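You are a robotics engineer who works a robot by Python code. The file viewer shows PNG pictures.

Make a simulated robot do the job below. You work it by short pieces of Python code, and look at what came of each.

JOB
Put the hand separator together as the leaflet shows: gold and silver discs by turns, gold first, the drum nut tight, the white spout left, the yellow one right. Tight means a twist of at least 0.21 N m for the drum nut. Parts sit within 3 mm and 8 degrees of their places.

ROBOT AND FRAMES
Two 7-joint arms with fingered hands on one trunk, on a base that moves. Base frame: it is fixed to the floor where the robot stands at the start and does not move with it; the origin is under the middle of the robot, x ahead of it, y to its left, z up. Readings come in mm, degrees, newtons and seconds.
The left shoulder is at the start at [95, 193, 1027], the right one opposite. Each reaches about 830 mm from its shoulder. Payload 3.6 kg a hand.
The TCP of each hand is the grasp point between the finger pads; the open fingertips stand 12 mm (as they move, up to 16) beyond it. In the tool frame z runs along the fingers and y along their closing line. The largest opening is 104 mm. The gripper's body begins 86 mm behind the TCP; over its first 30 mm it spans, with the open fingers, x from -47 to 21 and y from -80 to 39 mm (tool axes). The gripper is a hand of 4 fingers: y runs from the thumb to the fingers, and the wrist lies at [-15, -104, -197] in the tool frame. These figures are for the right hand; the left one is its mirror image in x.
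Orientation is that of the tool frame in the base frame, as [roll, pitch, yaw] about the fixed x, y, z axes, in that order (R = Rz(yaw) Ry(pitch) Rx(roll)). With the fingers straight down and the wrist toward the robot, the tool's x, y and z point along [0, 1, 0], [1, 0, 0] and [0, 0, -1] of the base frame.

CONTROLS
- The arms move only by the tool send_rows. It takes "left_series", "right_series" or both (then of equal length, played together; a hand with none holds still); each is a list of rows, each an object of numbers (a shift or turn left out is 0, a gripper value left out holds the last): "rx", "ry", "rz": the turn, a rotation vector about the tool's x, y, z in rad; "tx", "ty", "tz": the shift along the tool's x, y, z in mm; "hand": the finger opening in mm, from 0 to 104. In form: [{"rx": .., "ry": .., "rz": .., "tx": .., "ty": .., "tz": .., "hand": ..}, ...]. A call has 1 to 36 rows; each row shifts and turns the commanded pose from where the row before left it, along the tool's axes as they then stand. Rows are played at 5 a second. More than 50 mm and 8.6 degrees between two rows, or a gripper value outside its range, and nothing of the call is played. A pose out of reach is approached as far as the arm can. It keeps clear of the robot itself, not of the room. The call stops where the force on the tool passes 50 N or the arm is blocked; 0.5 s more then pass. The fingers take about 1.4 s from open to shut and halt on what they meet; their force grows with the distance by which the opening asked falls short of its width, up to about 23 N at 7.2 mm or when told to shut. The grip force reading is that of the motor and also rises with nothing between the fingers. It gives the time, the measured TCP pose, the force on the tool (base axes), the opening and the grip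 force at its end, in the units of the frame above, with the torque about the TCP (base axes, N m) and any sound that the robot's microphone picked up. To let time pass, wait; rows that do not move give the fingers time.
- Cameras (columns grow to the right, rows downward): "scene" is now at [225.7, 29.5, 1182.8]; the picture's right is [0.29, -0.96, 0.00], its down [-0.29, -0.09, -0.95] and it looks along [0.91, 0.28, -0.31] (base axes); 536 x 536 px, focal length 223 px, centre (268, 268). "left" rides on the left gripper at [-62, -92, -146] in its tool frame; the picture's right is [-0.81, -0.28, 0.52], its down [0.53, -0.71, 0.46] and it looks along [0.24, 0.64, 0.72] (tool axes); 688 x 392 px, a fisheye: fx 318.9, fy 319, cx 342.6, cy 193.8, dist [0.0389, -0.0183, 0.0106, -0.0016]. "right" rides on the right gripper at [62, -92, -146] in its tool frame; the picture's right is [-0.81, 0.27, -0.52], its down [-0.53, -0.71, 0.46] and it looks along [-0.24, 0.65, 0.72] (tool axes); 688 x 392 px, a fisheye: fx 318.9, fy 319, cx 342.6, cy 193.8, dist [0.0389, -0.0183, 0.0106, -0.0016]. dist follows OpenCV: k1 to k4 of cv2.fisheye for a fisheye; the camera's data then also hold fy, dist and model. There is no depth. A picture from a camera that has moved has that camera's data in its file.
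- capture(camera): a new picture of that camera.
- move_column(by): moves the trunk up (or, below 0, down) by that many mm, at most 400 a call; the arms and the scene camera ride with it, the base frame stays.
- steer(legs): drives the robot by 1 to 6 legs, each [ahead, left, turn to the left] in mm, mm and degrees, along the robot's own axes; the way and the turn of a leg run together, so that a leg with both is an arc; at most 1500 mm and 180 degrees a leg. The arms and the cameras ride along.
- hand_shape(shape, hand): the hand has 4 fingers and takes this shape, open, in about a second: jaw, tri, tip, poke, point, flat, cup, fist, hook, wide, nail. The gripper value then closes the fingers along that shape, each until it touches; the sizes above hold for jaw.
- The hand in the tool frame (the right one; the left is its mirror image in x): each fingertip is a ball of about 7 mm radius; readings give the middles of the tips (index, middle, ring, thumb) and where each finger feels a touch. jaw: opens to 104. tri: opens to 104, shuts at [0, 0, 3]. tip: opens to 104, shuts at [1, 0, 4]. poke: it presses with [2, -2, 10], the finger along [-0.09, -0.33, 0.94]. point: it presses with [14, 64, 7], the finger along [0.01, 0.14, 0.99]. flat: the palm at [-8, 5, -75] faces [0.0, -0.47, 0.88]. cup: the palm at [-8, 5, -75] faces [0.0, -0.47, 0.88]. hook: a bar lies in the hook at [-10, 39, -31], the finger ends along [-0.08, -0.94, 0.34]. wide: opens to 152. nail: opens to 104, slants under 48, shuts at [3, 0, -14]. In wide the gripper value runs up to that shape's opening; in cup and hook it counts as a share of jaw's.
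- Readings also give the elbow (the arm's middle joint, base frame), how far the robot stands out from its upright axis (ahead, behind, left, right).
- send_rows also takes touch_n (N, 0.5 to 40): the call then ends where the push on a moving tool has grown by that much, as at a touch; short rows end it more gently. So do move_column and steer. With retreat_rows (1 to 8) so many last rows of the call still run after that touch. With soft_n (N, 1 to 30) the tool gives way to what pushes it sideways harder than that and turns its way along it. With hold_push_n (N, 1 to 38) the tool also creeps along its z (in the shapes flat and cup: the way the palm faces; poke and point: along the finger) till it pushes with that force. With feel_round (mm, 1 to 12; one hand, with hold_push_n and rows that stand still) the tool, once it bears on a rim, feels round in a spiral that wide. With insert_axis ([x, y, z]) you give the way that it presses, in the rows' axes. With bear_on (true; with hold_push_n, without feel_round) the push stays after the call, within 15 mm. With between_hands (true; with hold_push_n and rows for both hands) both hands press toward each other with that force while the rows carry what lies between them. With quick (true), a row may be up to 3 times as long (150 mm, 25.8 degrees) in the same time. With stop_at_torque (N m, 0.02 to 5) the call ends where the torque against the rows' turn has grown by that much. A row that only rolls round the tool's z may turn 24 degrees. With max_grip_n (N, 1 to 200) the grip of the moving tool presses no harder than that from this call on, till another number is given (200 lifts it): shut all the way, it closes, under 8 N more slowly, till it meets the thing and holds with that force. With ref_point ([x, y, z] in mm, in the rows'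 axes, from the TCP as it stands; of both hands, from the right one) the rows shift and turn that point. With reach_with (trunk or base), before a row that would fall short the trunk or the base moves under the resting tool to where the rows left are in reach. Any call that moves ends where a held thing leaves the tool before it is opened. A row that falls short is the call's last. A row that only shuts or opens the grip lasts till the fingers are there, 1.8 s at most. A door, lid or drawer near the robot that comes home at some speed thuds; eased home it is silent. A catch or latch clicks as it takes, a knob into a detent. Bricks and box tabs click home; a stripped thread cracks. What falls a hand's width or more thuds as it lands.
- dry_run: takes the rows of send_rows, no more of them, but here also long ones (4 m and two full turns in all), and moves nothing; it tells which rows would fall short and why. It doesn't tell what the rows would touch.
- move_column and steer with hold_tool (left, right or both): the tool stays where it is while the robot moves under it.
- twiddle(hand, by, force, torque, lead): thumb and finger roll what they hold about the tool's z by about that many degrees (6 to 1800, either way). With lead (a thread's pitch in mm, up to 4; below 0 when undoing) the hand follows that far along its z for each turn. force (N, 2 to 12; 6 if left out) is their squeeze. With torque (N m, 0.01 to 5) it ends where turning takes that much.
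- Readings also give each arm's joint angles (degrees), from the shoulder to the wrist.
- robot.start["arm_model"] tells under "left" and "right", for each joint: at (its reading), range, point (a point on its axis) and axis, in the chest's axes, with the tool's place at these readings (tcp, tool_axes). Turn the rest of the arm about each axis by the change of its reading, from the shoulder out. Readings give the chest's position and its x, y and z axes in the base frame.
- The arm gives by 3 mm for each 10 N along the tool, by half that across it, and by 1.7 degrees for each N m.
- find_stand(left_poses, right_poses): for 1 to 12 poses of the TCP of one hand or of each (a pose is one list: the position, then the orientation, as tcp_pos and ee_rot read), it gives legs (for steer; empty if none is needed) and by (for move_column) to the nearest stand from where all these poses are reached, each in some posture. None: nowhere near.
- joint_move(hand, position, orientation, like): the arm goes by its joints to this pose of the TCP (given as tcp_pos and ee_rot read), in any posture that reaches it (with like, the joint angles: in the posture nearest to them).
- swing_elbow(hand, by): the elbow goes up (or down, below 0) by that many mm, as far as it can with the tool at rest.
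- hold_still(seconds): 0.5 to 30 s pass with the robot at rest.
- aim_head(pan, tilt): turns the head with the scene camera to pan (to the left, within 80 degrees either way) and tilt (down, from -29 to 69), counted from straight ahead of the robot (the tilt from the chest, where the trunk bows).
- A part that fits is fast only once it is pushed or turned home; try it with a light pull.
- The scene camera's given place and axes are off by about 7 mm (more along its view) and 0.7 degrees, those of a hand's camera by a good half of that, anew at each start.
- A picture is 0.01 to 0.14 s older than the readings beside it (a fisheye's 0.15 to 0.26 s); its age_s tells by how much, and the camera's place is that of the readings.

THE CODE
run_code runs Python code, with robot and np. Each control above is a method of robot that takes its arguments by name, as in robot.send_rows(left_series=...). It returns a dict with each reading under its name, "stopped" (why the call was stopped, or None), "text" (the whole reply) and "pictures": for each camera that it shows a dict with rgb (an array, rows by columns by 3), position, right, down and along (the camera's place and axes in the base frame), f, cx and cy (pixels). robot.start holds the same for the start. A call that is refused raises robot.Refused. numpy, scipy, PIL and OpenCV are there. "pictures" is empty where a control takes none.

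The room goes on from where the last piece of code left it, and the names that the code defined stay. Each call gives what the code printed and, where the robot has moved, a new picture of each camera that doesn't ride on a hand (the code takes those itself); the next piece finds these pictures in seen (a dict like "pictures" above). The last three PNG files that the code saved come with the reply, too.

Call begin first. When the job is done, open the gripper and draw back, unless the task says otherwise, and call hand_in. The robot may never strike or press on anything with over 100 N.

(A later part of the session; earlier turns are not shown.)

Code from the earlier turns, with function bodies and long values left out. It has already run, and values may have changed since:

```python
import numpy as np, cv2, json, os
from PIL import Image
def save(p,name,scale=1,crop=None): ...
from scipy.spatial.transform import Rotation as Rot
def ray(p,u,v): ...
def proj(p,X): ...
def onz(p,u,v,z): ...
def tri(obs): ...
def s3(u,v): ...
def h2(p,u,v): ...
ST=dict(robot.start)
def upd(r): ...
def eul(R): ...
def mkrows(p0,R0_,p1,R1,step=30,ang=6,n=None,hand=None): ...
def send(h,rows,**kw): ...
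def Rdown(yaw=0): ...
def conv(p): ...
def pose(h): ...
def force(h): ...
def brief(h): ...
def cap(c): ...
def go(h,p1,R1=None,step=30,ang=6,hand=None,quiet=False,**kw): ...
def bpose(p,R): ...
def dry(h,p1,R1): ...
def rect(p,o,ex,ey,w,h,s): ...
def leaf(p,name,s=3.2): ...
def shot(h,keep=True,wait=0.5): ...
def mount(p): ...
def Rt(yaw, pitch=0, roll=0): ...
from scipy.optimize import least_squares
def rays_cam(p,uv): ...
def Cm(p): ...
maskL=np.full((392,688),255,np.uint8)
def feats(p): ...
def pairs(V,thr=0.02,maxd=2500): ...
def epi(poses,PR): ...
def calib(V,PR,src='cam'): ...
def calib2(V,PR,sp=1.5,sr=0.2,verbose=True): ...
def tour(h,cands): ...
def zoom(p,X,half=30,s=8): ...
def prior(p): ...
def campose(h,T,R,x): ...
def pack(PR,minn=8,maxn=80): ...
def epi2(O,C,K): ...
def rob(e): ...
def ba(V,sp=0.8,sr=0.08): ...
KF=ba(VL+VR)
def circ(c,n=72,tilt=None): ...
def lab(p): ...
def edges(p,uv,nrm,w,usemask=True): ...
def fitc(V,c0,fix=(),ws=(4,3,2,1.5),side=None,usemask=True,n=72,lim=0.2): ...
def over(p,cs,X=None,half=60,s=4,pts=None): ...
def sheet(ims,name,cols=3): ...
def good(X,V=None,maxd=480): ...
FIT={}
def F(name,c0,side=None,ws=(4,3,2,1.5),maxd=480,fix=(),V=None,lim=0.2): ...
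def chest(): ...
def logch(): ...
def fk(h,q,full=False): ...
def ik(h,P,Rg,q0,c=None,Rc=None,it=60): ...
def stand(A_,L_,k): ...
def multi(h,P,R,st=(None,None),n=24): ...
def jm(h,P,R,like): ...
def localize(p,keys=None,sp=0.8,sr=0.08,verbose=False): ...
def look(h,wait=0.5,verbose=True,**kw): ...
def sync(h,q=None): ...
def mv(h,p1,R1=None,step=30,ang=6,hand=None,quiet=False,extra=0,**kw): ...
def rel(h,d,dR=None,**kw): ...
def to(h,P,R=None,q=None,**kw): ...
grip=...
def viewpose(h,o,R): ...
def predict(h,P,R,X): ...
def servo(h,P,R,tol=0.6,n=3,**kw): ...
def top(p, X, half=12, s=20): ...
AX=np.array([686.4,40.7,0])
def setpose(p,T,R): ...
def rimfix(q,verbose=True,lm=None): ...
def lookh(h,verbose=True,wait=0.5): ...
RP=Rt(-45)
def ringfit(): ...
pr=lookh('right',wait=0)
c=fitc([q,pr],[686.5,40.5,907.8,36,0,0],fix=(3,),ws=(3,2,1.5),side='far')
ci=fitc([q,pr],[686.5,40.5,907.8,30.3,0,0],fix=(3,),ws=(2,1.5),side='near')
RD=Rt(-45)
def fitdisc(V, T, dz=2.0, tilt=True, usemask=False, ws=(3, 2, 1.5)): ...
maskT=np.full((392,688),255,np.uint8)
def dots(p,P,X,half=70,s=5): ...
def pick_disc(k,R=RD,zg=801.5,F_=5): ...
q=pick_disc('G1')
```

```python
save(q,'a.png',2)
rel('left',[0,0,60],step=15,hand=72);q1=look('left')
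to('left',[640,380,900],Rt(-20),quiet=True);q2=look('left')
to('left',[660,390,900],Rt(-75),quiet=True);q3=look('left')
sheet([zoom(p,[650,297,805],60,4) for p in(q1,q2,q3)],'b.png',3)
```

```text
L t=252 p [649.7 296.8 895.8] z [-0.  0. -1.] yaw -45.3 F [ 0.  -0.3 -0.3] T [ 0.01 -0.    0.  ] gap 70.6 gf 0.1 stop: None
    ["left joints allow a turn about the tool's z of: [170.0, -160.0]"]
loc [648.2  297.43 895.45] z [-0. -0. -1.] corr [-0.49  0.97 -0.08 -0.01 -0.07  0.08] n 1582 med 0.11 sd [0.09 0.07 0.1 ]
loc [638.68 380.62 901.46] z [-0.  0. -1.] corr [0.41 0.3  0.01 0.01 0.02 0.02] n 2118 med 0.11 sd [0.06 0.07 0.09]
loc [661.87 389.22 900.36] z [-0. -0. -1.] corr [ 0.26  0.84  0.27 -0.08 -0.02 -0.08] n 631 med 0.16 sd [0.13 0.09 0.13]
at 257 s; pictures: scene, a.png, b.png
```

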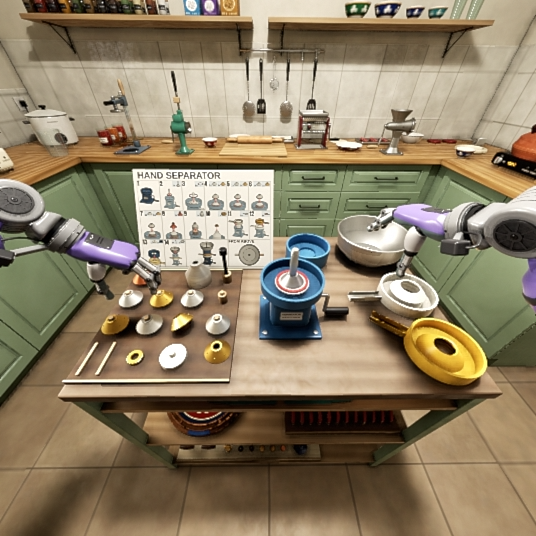

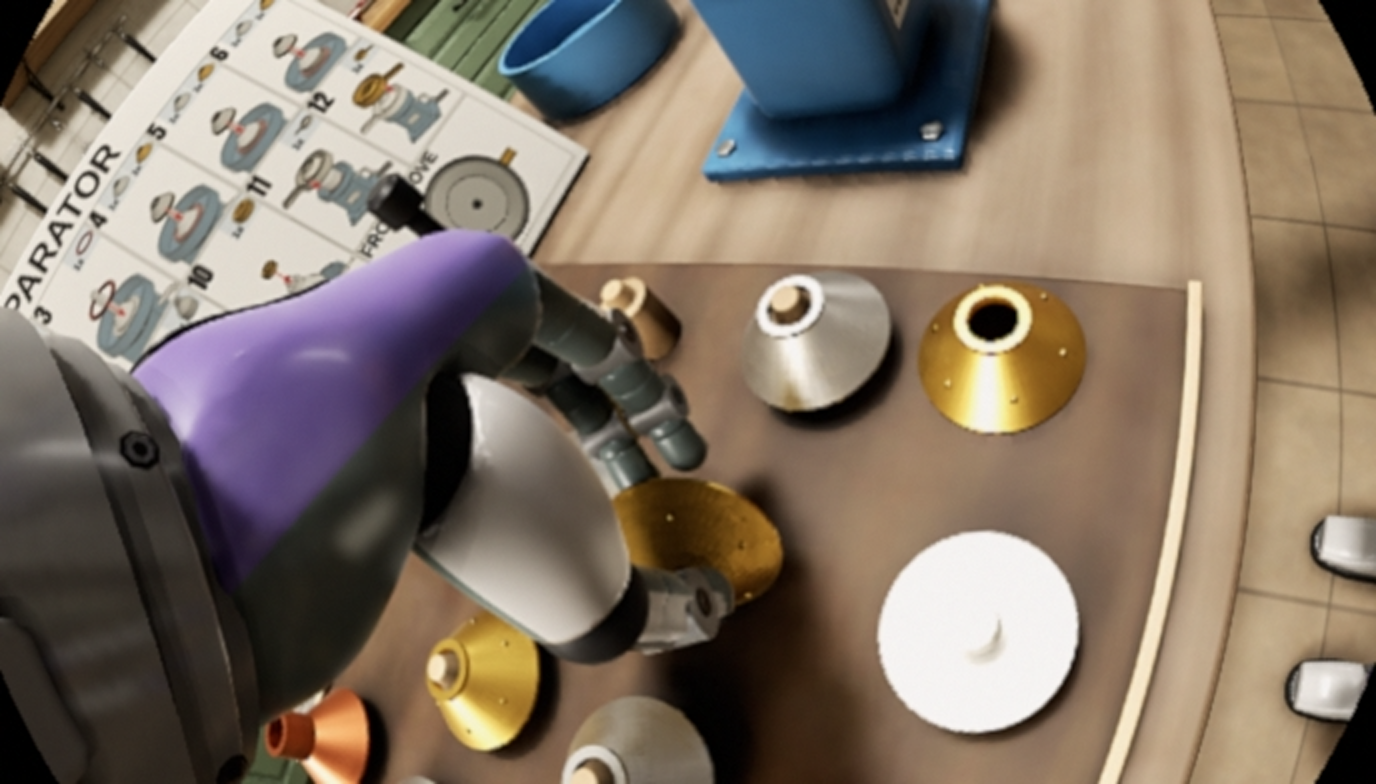

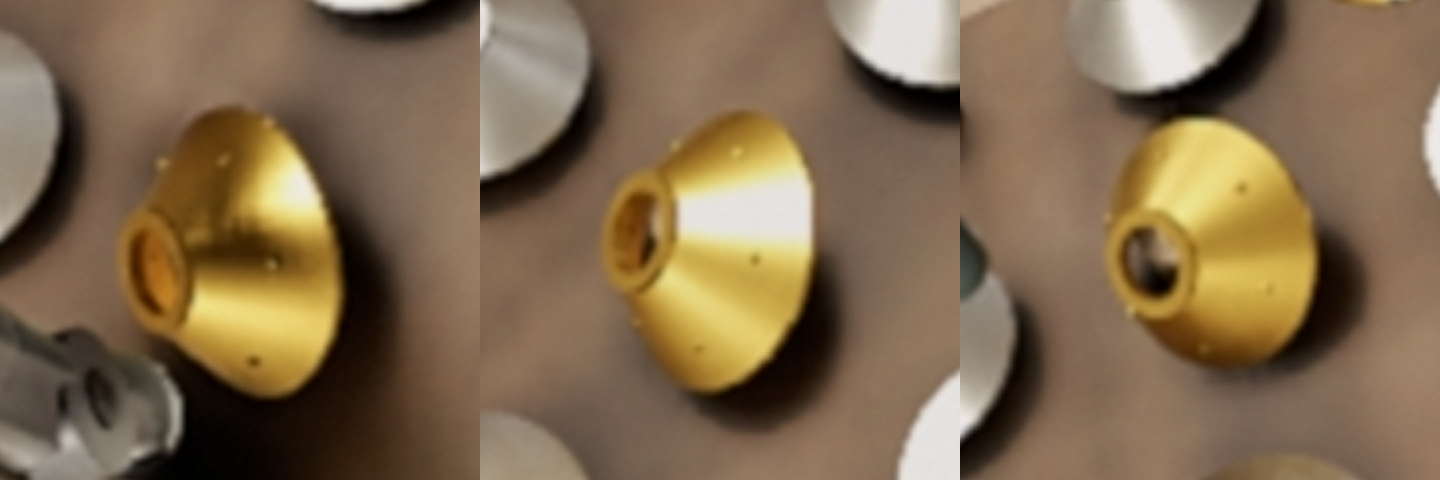

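```python
def zp(p,X,u,v,half=60,s=4):
    c=proj(p,X)[0];return (p,c[0]-half+u/s,c[1]-half+v/s)
X=[650,297,805]
tp,res=tri([zp(q1,X,155,272),zp(q2,X,640-480,232),zp(q3,X,1152-960,263)]);print(tp,res)
def discpts(x,n=72):
    nn=Rot.from_rotvec([x[3],x[4],0]).as_matrix();t=np.linspace(0,2*np.pi,n,endpoint=False);u=np.cos(t)[:,None]*nn[:,0]+np.sin(t)[:,None]*nn[:,1]
    return [x[:3]+29.1*u,x[:3]+21.2*nn[:,2]+12.3*u],u,nn[:,2]
def fitdisc2(V,x,ws=(6,4,3,2,1.5),mask=None):
    x=np.array(x,float);x0=x.copy()
    for w in ws:
        D=[];P,u,n=discpts(x)
        for p in V:
            for k in(0,1):
                X=P[k];uv=proj(p,X);tg=np.roll(uv,-1,0)-np.roll(uv,1,0);nr=np.stack([tg[:,1],-tg[:,0]],1);nr/=np.linalg.norm(nr,axis=1)[:,None]
                e,ok=edges(p,uv,nr,w if k==0 else min(w,2.5),mask is None);tc=p['position']-X;tc/=np.linalg.norm(tc,axis=1)[:,None]
                if mask is not None and p['hand']=='left': ok&=mask[np.clip(uv[:,1].astype(int),0,391),np.clip(uv[:,0].astype(int),0,687)]>0
                if k==0: ok&=((u*0.77+n*0.64)*tc).sum(1)>0.05
                D.append((p,k,e,nr,ok))
        def f(x):
            P,u,n=discpts(x);return np.concatenate([rob(((proj(p,P[k])-e)*nr).sum(1)[ok]/0.4) for p,k,e,nr,ok in D]+[(x[:3]-x0[:3])/6,(x[3:]-x0[3:])/0.3])
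        s=least_squares(f,x);x=s.x
    P,u,n=discpts(x);return x,n,np.vstack(P)
best=None
rimobs=[zp(q1,X,*o) for o in((230,106),(300,150),(342,280),(320,370),(270,398))]+[zp(q2,X,o[0]-480,o[1]) for o in((750,111),(805,170),(810,270),(770,355),(710,391))]+[zp(q3,X,o[0]-960,o[1]) for o in((1200,118),(1285,165),(1317,260),(1290,345),(1240,368))]
def f(x):
    P,u,n=discpts(x,360);return np.concatenate([[np.min(np.linalg.norm(proj(p,P[0])-[a,b],axis=1)) for p,a,b in rimobs],P[1].mean(0)-tp])
s=least_squares(f,[tp[0],tp[1]-12,tp[2]-16,-0.6,0],diff_step=1e-3,x_scale=[1,1,1,.03,.03]);print(s.x,s.fun.round(1))
x,n,P=fitdisc2([q1,q2,q3],s.x,ws=(3,2,1.5));print(x,n,np.degrees(np.arccos(n[2])),np.degrees(np.arctan2(n[1],n[0])),'rim low',P[:72][P[:72,2].argmin()],'high',P[:72][P[:72,2].argmax()])
sheet([dots(p,P,X,60,4) for p in(q1,q2,q3)],'b.png',3)
```

```text
[656.88 308.85 820.55] [0.3, 0.4, 0.1]
[647.95 298.78 804.29  -0.52   0.46] [0.2 0.3 0.6 0.4 0.7 1.  0.8 0.4 0.7 0.8 0.2 0.1 0.1 0.8 0.2 0.  0.1 0. ]
[649.07 298.74 804.66  -0.53   0.4 ] [0.38 0.49 0.78] 38.334226156315296 52.798862583009054 rim low [661.97 317.58 786.62] high [636.17 279.9  822.69]
at 257 s; pictures: b.png
```

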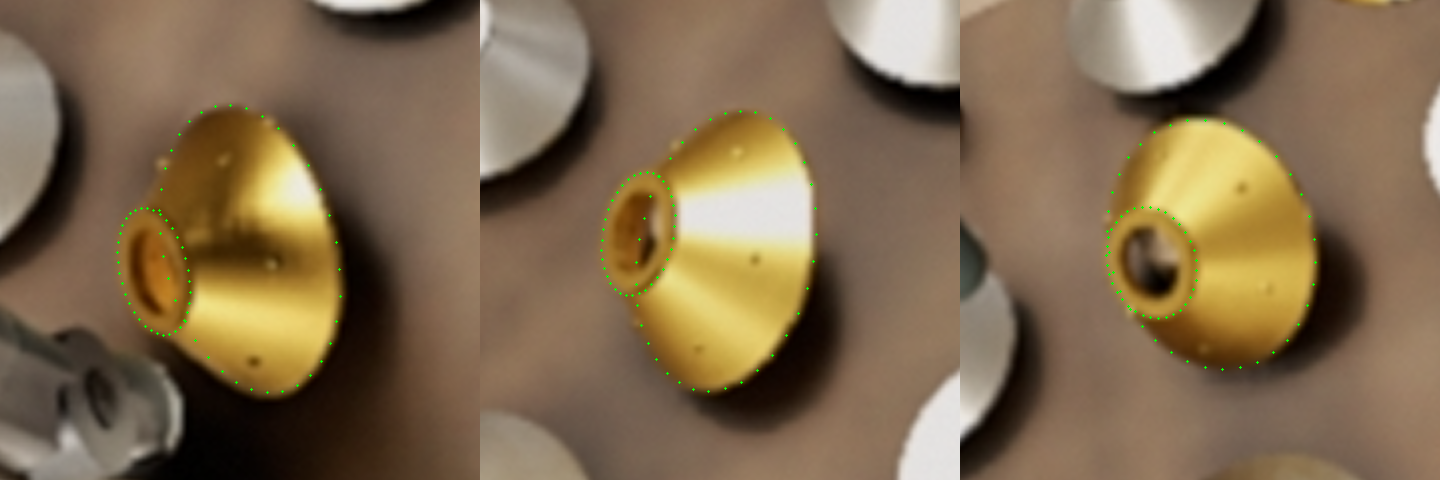

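```python
XG1=x.copy()
R=Rt(-60);C=FIT['G0'][0][:2]
to('left',[C[0],C[1]+10,900],R,hand=68,quiet=True)
to('left',[C[0],C[1],835],R,step=20,quiet=True);q=look('left')
to('left',[C[0],C[1],812],R,q=q,step=8,touch_n=3,quiet=True);q=look('left')
to('left',[C[0],C[1],797],R,q=q,step=1.5,touch_n=1.5);q=look('left');brief('left');print(ST['left_fingertips'])
save(q,'a.png',2)
```

```text
loc [583.62 207.77 835.46] z [ 0. -0. -1.] corr [-0.73  0.51  0.57 -0.06 -0.02  0.03] n 214 med 0.17 sd [0.26 0.17 0.21]
loc [584.31 206.16 812.02] z [-0. -0. -1.] corr [ 0.33  0.39  0.49 -0.03 -0.06  0.05] n 197 med 0.18 sd [0.36 0.22 0.26]
resync
L t=266 p [585.8 205.  800. ] z [ 0. -0. -1.] yaw -60.2 F [-0.6  0.5  2. ] T [-0.04 -0.08 -0.01] gap 67.2 gf 0.0 stop: stopped in row 11 (left hand): the force on the tool changed by as much as was asked; the commanded pose now lies on the row's line, as far along as the tool got
    ["left joints allow a turn about the tool's z of: [180.0, -90.0]", "stopped in row 11 (left hand): the force on the tool changed by as much as was asked; the commanded pose now lies on the row's line, as far along as the tool got", 'left_touch: [-, [11.9, 40.9, 12.6], -, -]']
loc [585.4  206.17 800.23] z [ 0. -0. -1.] corr [ 0.13  0.66 -0.15 -0.04 -0.03  0.06] n 210 med 0.17 sd [0.4  0.19 0.28]
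L t=266 p [585.7 205.  799.8] z [ 0. -0. -1.] yaw -60.2 F [-0.1  0.2  1.1] T [-0.01 -0.05  0.05] gap 67.2 gf 0.1 stop: None
    ['left_mean force: [-0.16, 0.5, 1.35]', 'left_touch: [-, [11.8, 40.5, 11.9], -, -]']
[[-9.1, 41.0, 4.4], [9.5, 40.9, 4.5], [24.6, -7.5, -55.8], [-0.1, -42.4, 3.8]]
at 266 s; pictures: scene, a.png
```

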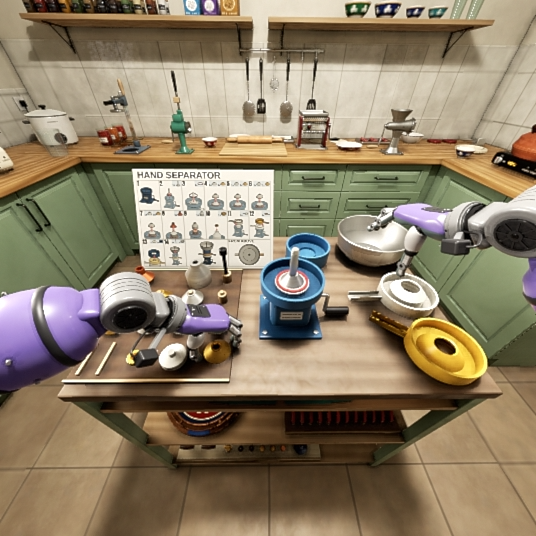

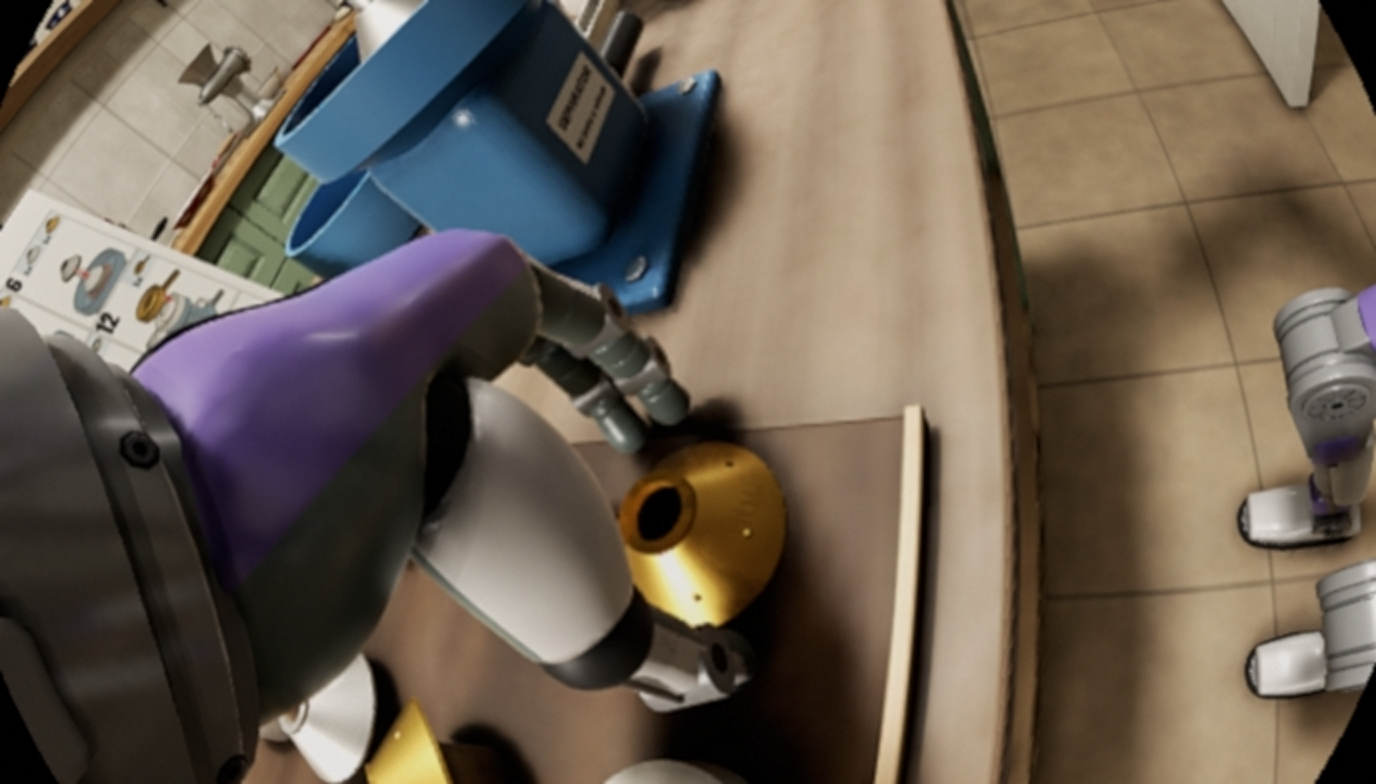

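```python
grip('left',0,1,max_grip_n=4);brief('left');print(ST['left_fingertips'])
upd(robot.hold_still(seconds=0.6));brief('left');print(ST['left_fingertips'])
q0=look('left')
rel('left',[0,0,6],step=1.5,extra=2);print(ST['left_fingertips'])
q=look('left');brief('left')
sheet([zoom(p,p['tcp'],80,4) for p in(q0,q)],'a.png',2)
```

```text
L t=268 p [585.6 204.8 800.1] z [-0. -0. -1.] yaw -59.7 F [-0.1  0.2  2.3] T [ 0.01 -0.    0.01] gap 45.1 gf 4.0 stop: None
    ["left joints allow a turn about the tool's z of: [180.0, -90.0]", 'left_mean force: [0.15, -0.06, 1.28]', 'left_touch: [[-7.2, 24.1, 8.4], [6.2, 25.1, 9.6], -, [0.0, -27.7, 6.9]]']
[[-9.2, 28.1, 3.4], [8.5, 29.2, 3.3], [24.6, -7.5, -55.8], [-0.2, -32.2, 3.3]]
L t=268 p [585.5 204.8 800.1] z [-0. -0. -1.] yaw -59.8 F [-0.3  0.2  3.1] T [ 0.   -0.03 -0.05] gap 44.6 gf 4.4 stop: None
    ['left_mean force: [-0.12, -0.08, 2.26]', 'left_touch: [[-6.7, 24.1, 6.9], [4.5, 26.4, 11.8], -, [0.2, -27.2, 7.0]]']
[[-9.2, 27.1, 2.7], [8.5, 29.2, 3.3], [25.0, -5.4, -60.9], [0.0, -31.4, 3.1]]
loc [584.13 206.18 800.57] z [ 0. -0. -1.] corr [-1.44  0.46  0.29 -0.05 -0.03  0.  ] n 217 med 0.16 sd [0.3  0.21 0.23]
L t=270 p [585.5 206.4 806.9] z [-0. -0. -1.] yaw -59.8 F [ 0.7 -0.5  2.9] T [-0.02 -0.    0.02] gap 36.5 gf 3.7 stop: None
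    ["left joints allow a turn about the tool's z of: [180.0, -90.0]", 'left_mean force: [-0.15, -0.41, 2.09]', 'left_touch: [[-7.3, 18.7, 6.9], [4.4, 23.9, 11.8], -, [-0.1, -21.8, 6.8]]']
[[-8.5, 21.6, 3.1], [8.0, 25.1, 4.2], [25.0, -5.2, -61.3], [1.3, -26.2, 3.3]]
loc [584.38 206.13 806.67] z [ 0. -0. -1.] corr [-0.77 -0.25 -0.75 -0.01 -0.09  0.03] n 199 med 0.16 sd [0.32 0.19 0.25]
L t=271 p [585.5 206.4 807. ] z [ 0. -0. -1.] yaw -59.8 F [-0.2 -0.8  2.8] T [-0.05 -0.03  0.01] gap 36.2 gf 4.2 stop: None
    ['left_mean force: [0.1, -0.41, 2.58]', 'left_touch: [[-7.3, 17.9, 7.7], [5.2, 22.8, 12.4], -, [-0.2, -22.2, 7.5]]']
at 271 s; pictures: scene, a.png
```

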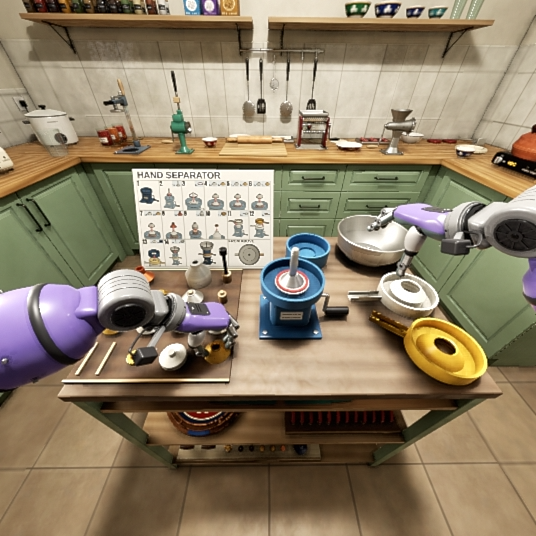

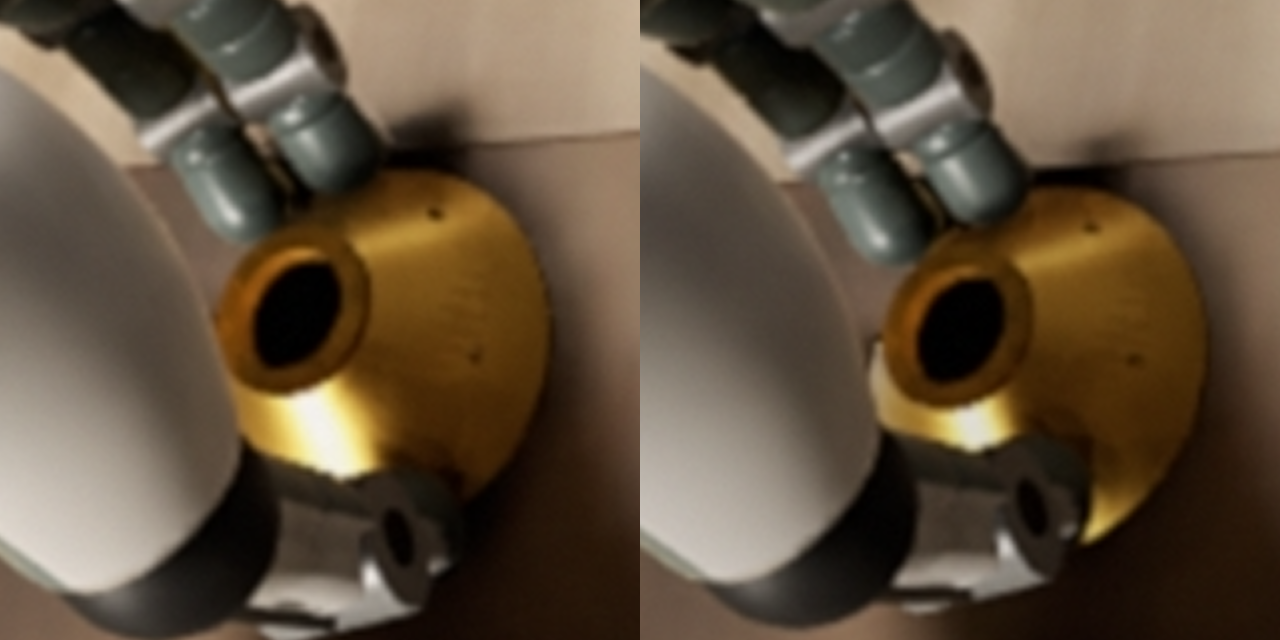

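```python
grip('left',68,2);rel('left',[0,0,70],step=15);q=look('left')
x,n,P=fitdisc2([q],[584.6,206.6,787.9,0,0],ws=(3,2,1.5));print('G0',x)
pg=F('peg_sh',[732,214.8,815,10],ws=(2,2,1.5),V=KF[:21],side='far',maxd=400);pp_=F('peg_pin',[732,214.8,822,5],ws=(2,2,1.5),V=KF[:21],maxd=400)
def fine(h,P,R,toly=0.4,tolx=0.8,tolz=0.5,n=6,lk=None):
    lk=lk or (lambda:look(h,verbose=False));gain=1.0
    for i in range(n+1):
        q=lk();e=np.array(P,float)-q['tcp'];et=R.T@e;a=np.degrees(np.linalg.norm(Rot.from_matrix(R@q['R'].T).as_rotvec()))
        print('  fine',i,'err tool',et.round(2),'ang %.2f'%a,q['n'])
        if (abs(et[0])<tolx and abs(et[1])<toly and abs(et[2])<tolz and a<0.8) or i==n: break
        to(h,q['tcp']+e*(0.8 if np.linalg.norm(e)<2.5 else 1),R,q=q,quiet=True,step=4)
    return q
def approach(k,R=RD,zg=805.3,C=None):
    C=FIT[k][0][:2] if C is None else np.array(C[:2])
    z=max(pose('left')[0][2],880)
    G=np.array([C[0],C[1],zg])-R@np.array([0.4,-0.2,0])
    to('left',[G[0],G[1],z],R,hand=70,quiet=True)
    to('left',[G[0],G[1],845],R,step=25,quiet=True);q=look('left',verbose=False)
    x,n,P=fitdisc2([q],[C[0],C[1],799.2,0,0],ws=(3,2,1.5));print('disc seen',x)
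    to('left',G+[0,0,8],R,q=q,step=8,touch_n=3,quiet=True);q=look('left',verbose=False)
    to('left',G,R,q=q,step=4,quiet=True)
    return fine('left',G,R)
q=approach('G2');print(ST['left_fingertips'])
grip('left',62,2);q=look('left');print(ST['left_fingertips'],ST['left_finger_gap'])
sheet([over(KF[1],[pg,pp_],half=30,s=10),zoom(q,q['tcp'],75,4)],'a.png',2)
```

```text
L t=274 p [583.4 205.2 874.6] z [ 0. -0. -1.] yaw -59.8 F [-0.9 -0.1  0. ] T [-0.02 -0.03  0.  ] gap 65.5 gf 0.1 stop: None
    ["left joints allow a turn about the tool's z of: [190.0, -140.0]"]
loc [583.76 205.49 874.33] z [ 0. -0. -1.] corr [-0.1  -0.49  0.09 -0.06 -0.03  0.05] n 228 med 0.19 sd [0.24 0.2  0.21]
G0 [584.11 207.28 788.01  -0.02  -0.03]
peg_sh (array([732.67, 215.05, 811.56,  12.04]), 0.32, 99) 8
peg_pin (array([731.78, 215.03, 824.28,   4.51]), 0.23, 438) 9
disc seen [732.18 379.23 798.61  -0.02   0.01]
  fine 0 err tool [-0.9  -0.66 -0.02] ang 0.34 968
  fine 1 err tool [-0.95 -0.74 -0.31] ang 0.40 1007
  fine 2 err tool [ 0.64  1.17 -0.08] ang 0.33 1036
  fine 3 err tool [ 1.01 -0.66  0.54] ang 0.34 1006
  fine 4 err tool [-0.33  0.6   0.49] ang 0.36 986
  fine 5 err tool [-0.04 -1.4  -0.33] ang 0.37 1029
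  fine 6 err tool [-0.31  0.55 -0.12] ang 0.38 943
[[-8.7, 41.3, 4.8], [8.6, 42.1, 4.5], [25.3, -7.0, -54.3], [0.2, -42.8, 3.4]]
loc [731.49 379.27 805.2 ] z [ 0.  0. -1.] corr [-0.06  0.27  0.34 -0.05 -0.01 -0.03] n 895 med 0.17 sd [0.18 0.15 0.24]
[[-8.6, 37.6, 4.6], [8.9, 38.1, 3.7], [25.1, -6.7, -55.8], [-0.8, -37.9, 3.0]] 60.6
at 289 s; pictures: scene, a.png
```

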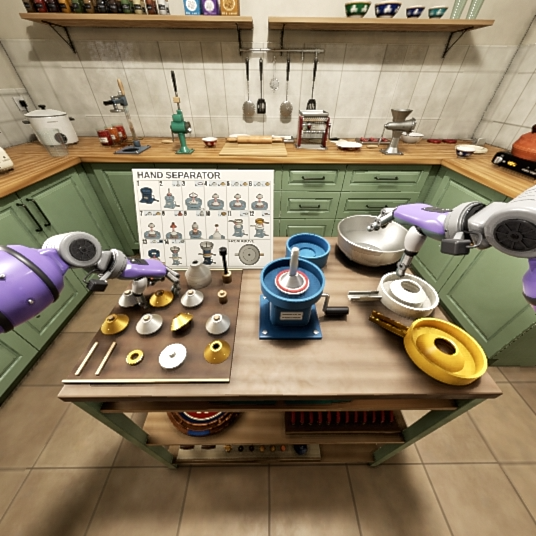

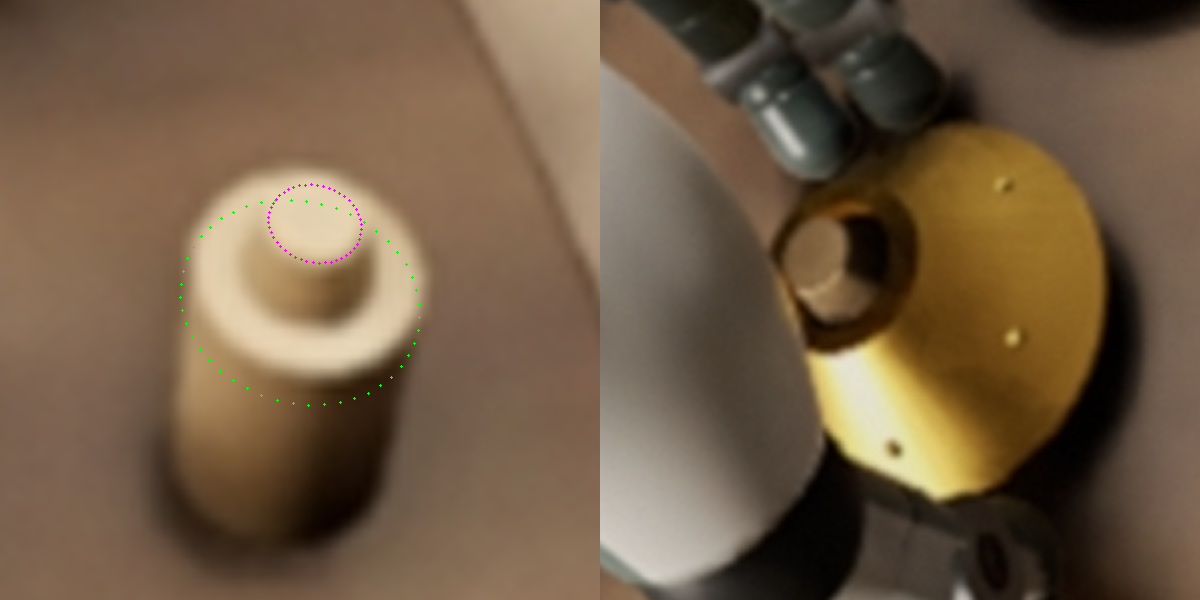

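```python
ims=[]
for g in(57,53,49):
    grip('left',g,3,max_grip_n=4);q=look('left',verbose=False);brief('left');print(ST['left_fingertips'])
    x,n,P=fitdisc2([q],[731.9,379.3,799.2,0,0],ws=(3,2,1.5),mask=maskT);print(x,'tilt tool',np.degrees(q['R'].T@n).round(1)[:2])
    ims.append(dots(q,P,q['tcp'],62,4))
    if np.degrees(np.arccos(n[2]))>9: break
sheet(ims,'a.png',3)
```

```text
L t=291 p [732.6 378.9 804.3] z [-0.    0.01 -1.  ] yaw -44.7 F [ 0.3 -0.5 -0.3] T [-0.03 -0.02  0.01] gap 56.5 gf 0.1 stop: None
    ['left_mean force: [0.6, 0.21, 0.19]']
[[-9.3, 35.1, 4.2], [9.2, 36.8, 4.5], [25.5, -7.2, -56.3], [-0.3, -36.0, 2.8]]
[733.7  378.67 797.63  -0.02  -0.03] tilt tool [-0.4 -2. ]
L t=292 p [732.6 378.8 804.5] z [-0.    0.01 -1.  ] yaw -44.7 F [ 0.8 -0.2 -0.5] T [-0.    0.02 -0.01] gap 54.1 gf 1.9 stop: None
    ['left_mean force: [0.05, -0.58, 0.45]', 'left_touch: [[-8.1, 28.4, 4.0], [8.0, 27.5, 4.5], -, [1.5, -27.5, 4.1]]']
[[-8.6, 35.0, 4.3], [9.3, 34.4, 4.3], [25.2, -5.8, -59.1], [0.2, -35.7, 2.7]]
[733.62 378.49 798.29  -0.02  -0.04] tilt tool [-0.6 -3. ]
L t=294 p [732.6 378.8 804.2] z [-0.    0.01 -1.  ] yaw -44.7 F [0.3 0.3 0.1] T [ 0.01 -0.03  0.02] gap 53.2 gf 4.2 stop: None
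    ['left_mean force: [0.17, 0.02, 0.14]', 'left_touch: [[-7.0, 27.6, 4.1], [8.5, 29.6, 3.9], -, [1.1, -29.2, 2.4]]']
[[-7.5, 34.3, 4.2], [9.3, 34.4, 4.3], [25.1, -5.2, -62.0], [-0.1, -34.2, 2.8]]
[733.69 378.69 798.08  -0.01  -0.04] tilt tool [-1.1 -2.3]
at 294 s; pictures: scene, a.png
```

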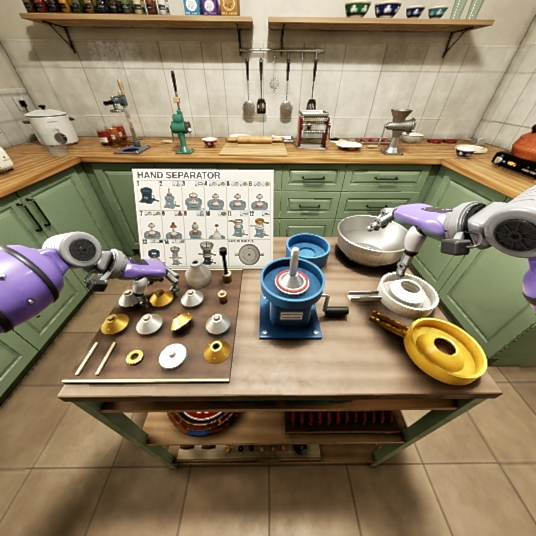

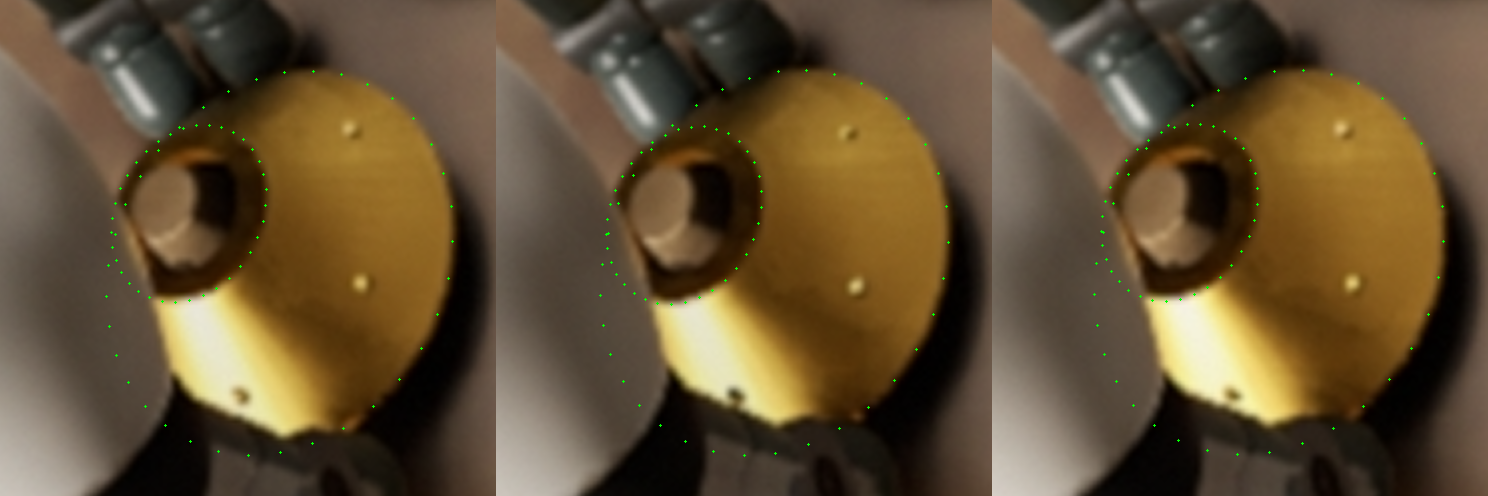

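```python
def touches(h='left'):
    return [x for x in ST['text'].split('\n') if x.startswith(h+'_touch')]
def held(h='left',gmin=50): return ST[h+'_finger_gap']>gmin and ST[h+'_gripper_force']>2
rel('left',[0,0,12],step=2);assert held()
rel('left',[0,0,30],step=6);assert held()
q=look('left');x,n,P=fitdisc2([q],list(q['tcp']-[0,0,6])+[0,0],ws=(3,2,1.5),mask=maskT);print(q['R'].T@(x[:3]-q['tcp']),'tilt tool',np.degrees(q['R'].T@n).round(1)[:2])
def carry(z=1035):
    p=pose('left')[0];to('left',[p[0],p[1],960],step=20,quiet=True);assert held()
    to('left',[690,190,z],RP,step=20,quiet=True);to('left',AX+[0,0,z],RP,step=20,quiet=True);assert held()
    to('left',AX+[0,0,1010],RP,step=10)
carry()
# raise the side camera so the whole tube is in view
ROBS=Rt(20,32);POBS=viewpose('right',[555,-130,1080],ROBS);print(POBS,predict('right',POBS,ROBS,[[686,41,900],[686,41,990],[686,41,1050]]))
to('right',POBS,ROBS)
def measure_disc(dz=6):
    q=lookh('left');pr=lookh('right',wait=0,verbose=False)
    x,n,P=fitdisc2([q,pr],list(q['tcp']-[0,0,dz])+[0,0],ws=(4,3,2,1.5),mask=maskT)
    print('disc',x[:3],'hole',x[:3]+19*n,'in tool',(q['R'].T@(x[:3]-q['tcp'])).round(2),'tilt',np.degrees(n[:2]).round(1))
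    sheet([dots(p,P,x[:3],85,4) for p in(q,pr)],'a.png',2);return q,pr,x,n
q,pr,x,n=measure_disc()
```

```text
L t=296 p [731.  379.7 815.2] z [-0.    0.01 -1.  ] yaw -44.7 F [0.1 0.7 0.2] T [ 0.03 -0.05  0.03] gap 53.2 gf 4.3 stop: None
    ["left joints allow a turn about the tool's z of: [60.0, -180.0]", 'left_touch: [[-7.6, 28.1, 4.2], [8.6, 28.1, 3.7], -, [1.2, -28.6, 3.0]]']
L t=297 p [731.2 378.7 845. ] z [-0.    0.01 -1.  ] yaw -44.7 F [ 1.5 -0.   0.2] T [-0.03  0.02 -0.01] gap 52.5 gf 4.2 stop: None
    ["left joints allow a turn about the tool's z of: [60.0, -190.0]", 'left_touch: [[-6.7, 28.1, 3.9], [8.3, 28.9, 4.6], -, [1.6, -28.6, 4.4]]']
loc [730.39 378.31 844.86] z [ 0.    0.01 -1.  ] corr [ 0.12  0.38  0.29 -0.   -0.03  0.01] n 1432 med 0.14 sd [0.09 0.08 0.12]
[1.49 1.45 6.4 ] tilt tool [-2.2 -2.8]
L t=305 p [ 685.5   42.2 1009.5] z [ 0. -0. -1.] yaw -45.2 F [-0.3  0.4 -0.1] T [0.   0.   0.01] gap 52.7 gf 3.9 stop: None
    ["left joints allow a turn about the tool's z of: [90.0, -130.0]", 'left_touch: [[-6.8, 27.5, 3.5], [7.5, 28.3, 4.1], -, [1.1, -27.2, 3.3]]']
[ 724.49 -136.06 1008.05] [[ 73.03 206.88]
 [104.93 103.09]
 [143.99  18.71]]
R t=306 p [ 725.3 -138.1 1009.7] z [ 0.5   0.18 -0.85] yaw 20.0 F [ 0.7 -0.2 -0.9] T [-0.04 -0.01  0.02] gap 103.8 gf 0.1 stop: None
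    ["right joints allow a turn about the tool's z of: [80.0, -190.0]"]
rimfix [-0.14 -1.15 -0.09] -> [ 685.8    41.   1009.57] vs prior [-0.07 -1.63  0.32] 122 med 0.24
disc [ 687.45   40.46 1003.44] hole [ 686.47   40.37 1022.41] in tool [0.8  1.53 6.13] tilt [-2.9 -0.3]
at 307 s; pictures: scene, a.png
```

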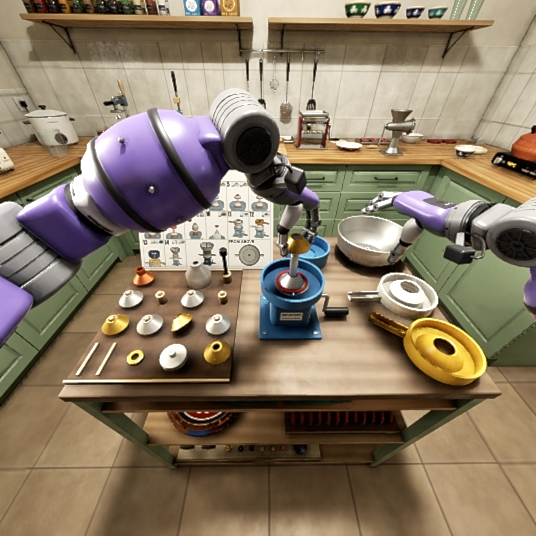

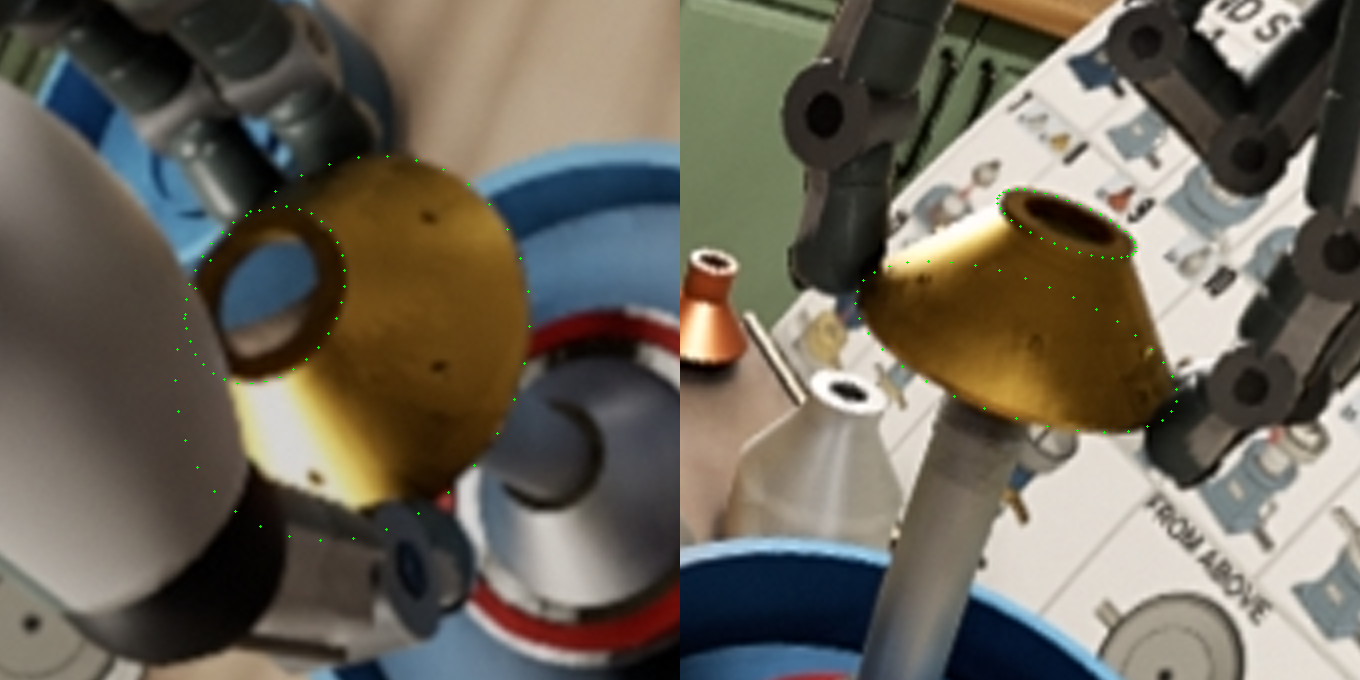

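```python
TUBE=np.array([686.3,40.5])
rel('left',[0,0,-19],step=4,touch_n=1.5)
q,pr,x,n=measure_disc();e=TUBE-(x[:3]+19*n)[:2];print(e)
if np.linalg.norm(e)>1.2: rel('left',[e[0]*.8,e[1]*.8,-2],step=4,touch_n=1.5);q,pr,x,n=measure_disc()
rel('left',[0,0,-25],step=2,touch_n=1.5)
q,pr,x,n=measure_disc();brief('left')
```

```text
L t=308 p [685.3  41.4 992.1] z [ 0. -0. -1.] yaw -45.1 F [ 0.4 -0.1 -0.4] T [-0.02 -0.02  0.02] gap 52.6 gf 4.0 stop: None
    ["left joints allow a turn about the tool's z of: [90.0, -130.0]", 'left_touch: [[-7.1, 28.9, 4.3], [7.4, 29.1, 3.5], -, [1.4, -28.2, 4.0]]']
rimfix [-0.59 -1.81 -0.33] -> [684.99  40.63 991.09] vs prior [-0.81 -0.51 -0.76] 115 med 0.22
disc [687.37  40.26 984.42] hole [ 686.55   40.47 1003.41] in tool [1.44 1.93 6.67] tilt [-2.5  0.6]
[-0.25  0.03]
L t=311 p [683.9  40.5 966.8] z [-0. -0. -1.] yaw -45.2 F [ 0.9  0.2 -0.6] T [ 0.01 -0.    0.  ] gap 52.3 gf 3.9 stop: None
    ["left joints allow a turn about the tool's z of: [90.0, -130.0]", 'left_touch: [[-6.8, 28.4, 3.7], [7.5, 28.9, 4.7], -, [1.2, -28.6, 3.6]]']
rimfix [-0.59 -1.65 -1.77] -> [684.57  40.47 966.85] vs prior [-0.29  0.22  0.1 ] 104 med 0.17
disc [686.94  39.9  959.58] hole [686.24  40.28 978.56] in tool [1.28 2.08 7.27] tilt [-2.1  1.2]
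L t=312 p [684.   40.6 967.1] z [ 0. -0. -1.] yaw -45.2 F [ 0.5 -0.2  0. ] T [-0.    0.02  0.03] gap 52.3 gf 3.9 stop: None
    ['left_mean force: [-0.07, -0.08, 0.21]', 'left_touch: [[-7.1, 27.7, 3.6], [8.1, 28.8, 4.1], -, [1.4, -27.8, 4.1]]']
at 312 s; pictures: scene, a.png
```

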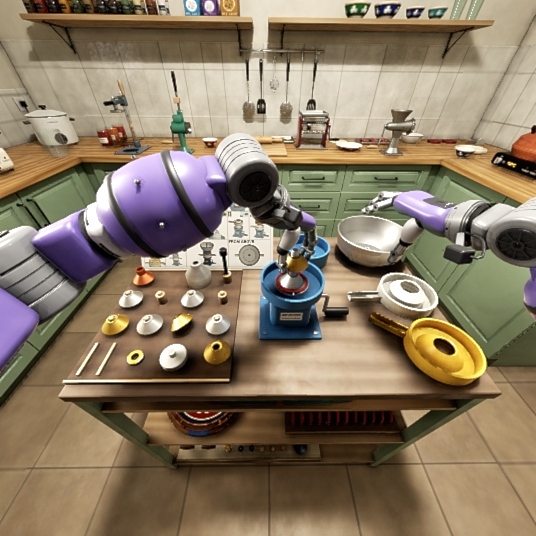

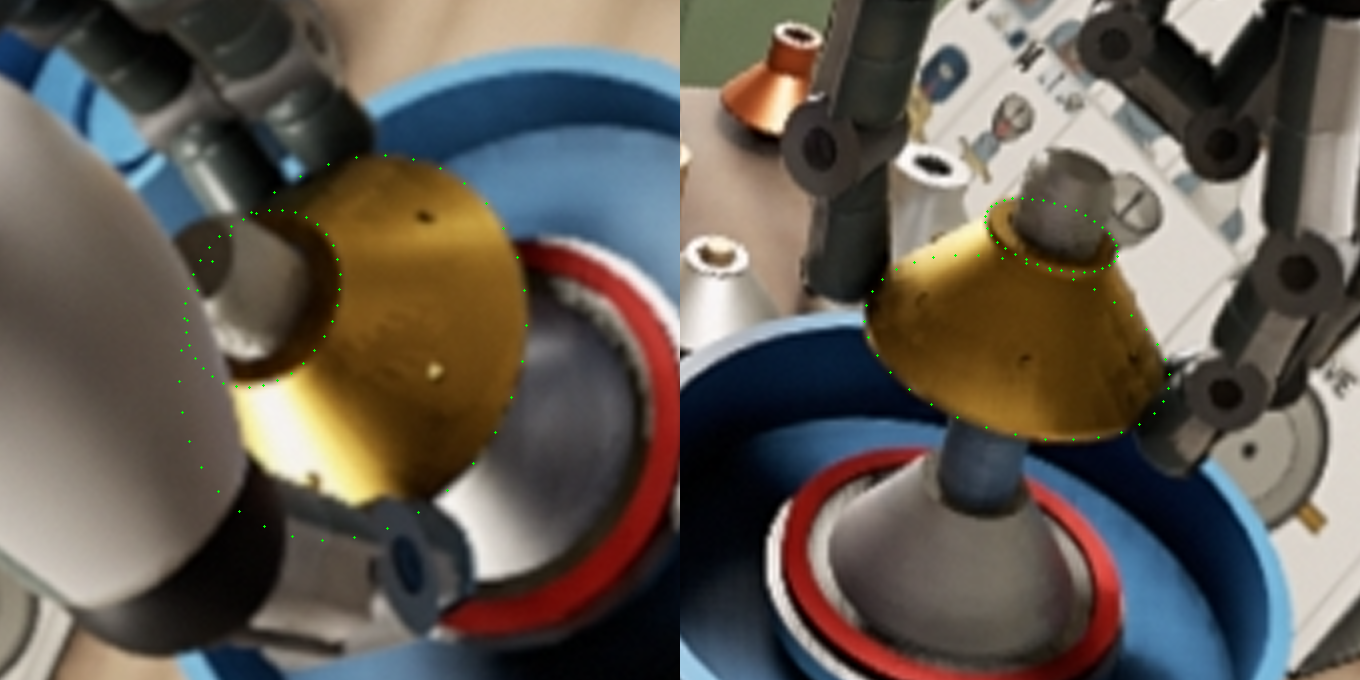

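```python
rel('left',[0,0,-45],step=3.5,touch_n=2)
send('left',[{'hand':56},{'hand':60},{'hand':66},{'hand':70},{}]);brief('left')
rel('left',[0,0,100],step=14,touch_n=5,quiet=True)
def seat(z):
    q=lookh('left',verbose=False);pr=lookh('right',wait=0,verbose=False)
    x,n,P=fitdisc2([q,pr],[686.4,40.6,z,0,0],ws=(4,3,2,1.5),mask=maskT)
    print('seated',x[:3],'tilt',np.degrees(n[:2]).round(1))
    sheet([dots(p,P,[686,41,925],70,5) for p in(q,pr)],'b.png',2);return x
xs=[seat(908)]
```

```text
L t=315 p [685.5  38.9 920.8] z [ 0. -0. -1.] yaw -45.2 F [ 0.3 -0.8  0. ] T [ 0.   -0.02 -0.02] gap 52.5 gf 3.7 stop: None
    ["left joints allow a turn about the tool's z of: [100.0, -140.0]", 'left_touch: [[-6.6, 28.0, 4.1], [7.8, 28.9, 4.6], -, [1.4, -27.5, 4.2]]']
L t=317 p [685.4  38.6 920.7] z [ 0. -0. -1.] yaw -45.2 F [ 0.5 -0.2  0.3] T [0.02 0.02 0.03] gap 71.0 gf 0.0 stop: None
    ["left joints allow a turn about the tool's z of: [100.0, -140.0]", 'left_mean force: [-0.3, 0.03, 0.17]']
seated [686.84  41.13 910.37] tilt [-1.8 -2.7]
at 322 s; pictures: scene, b.png
```

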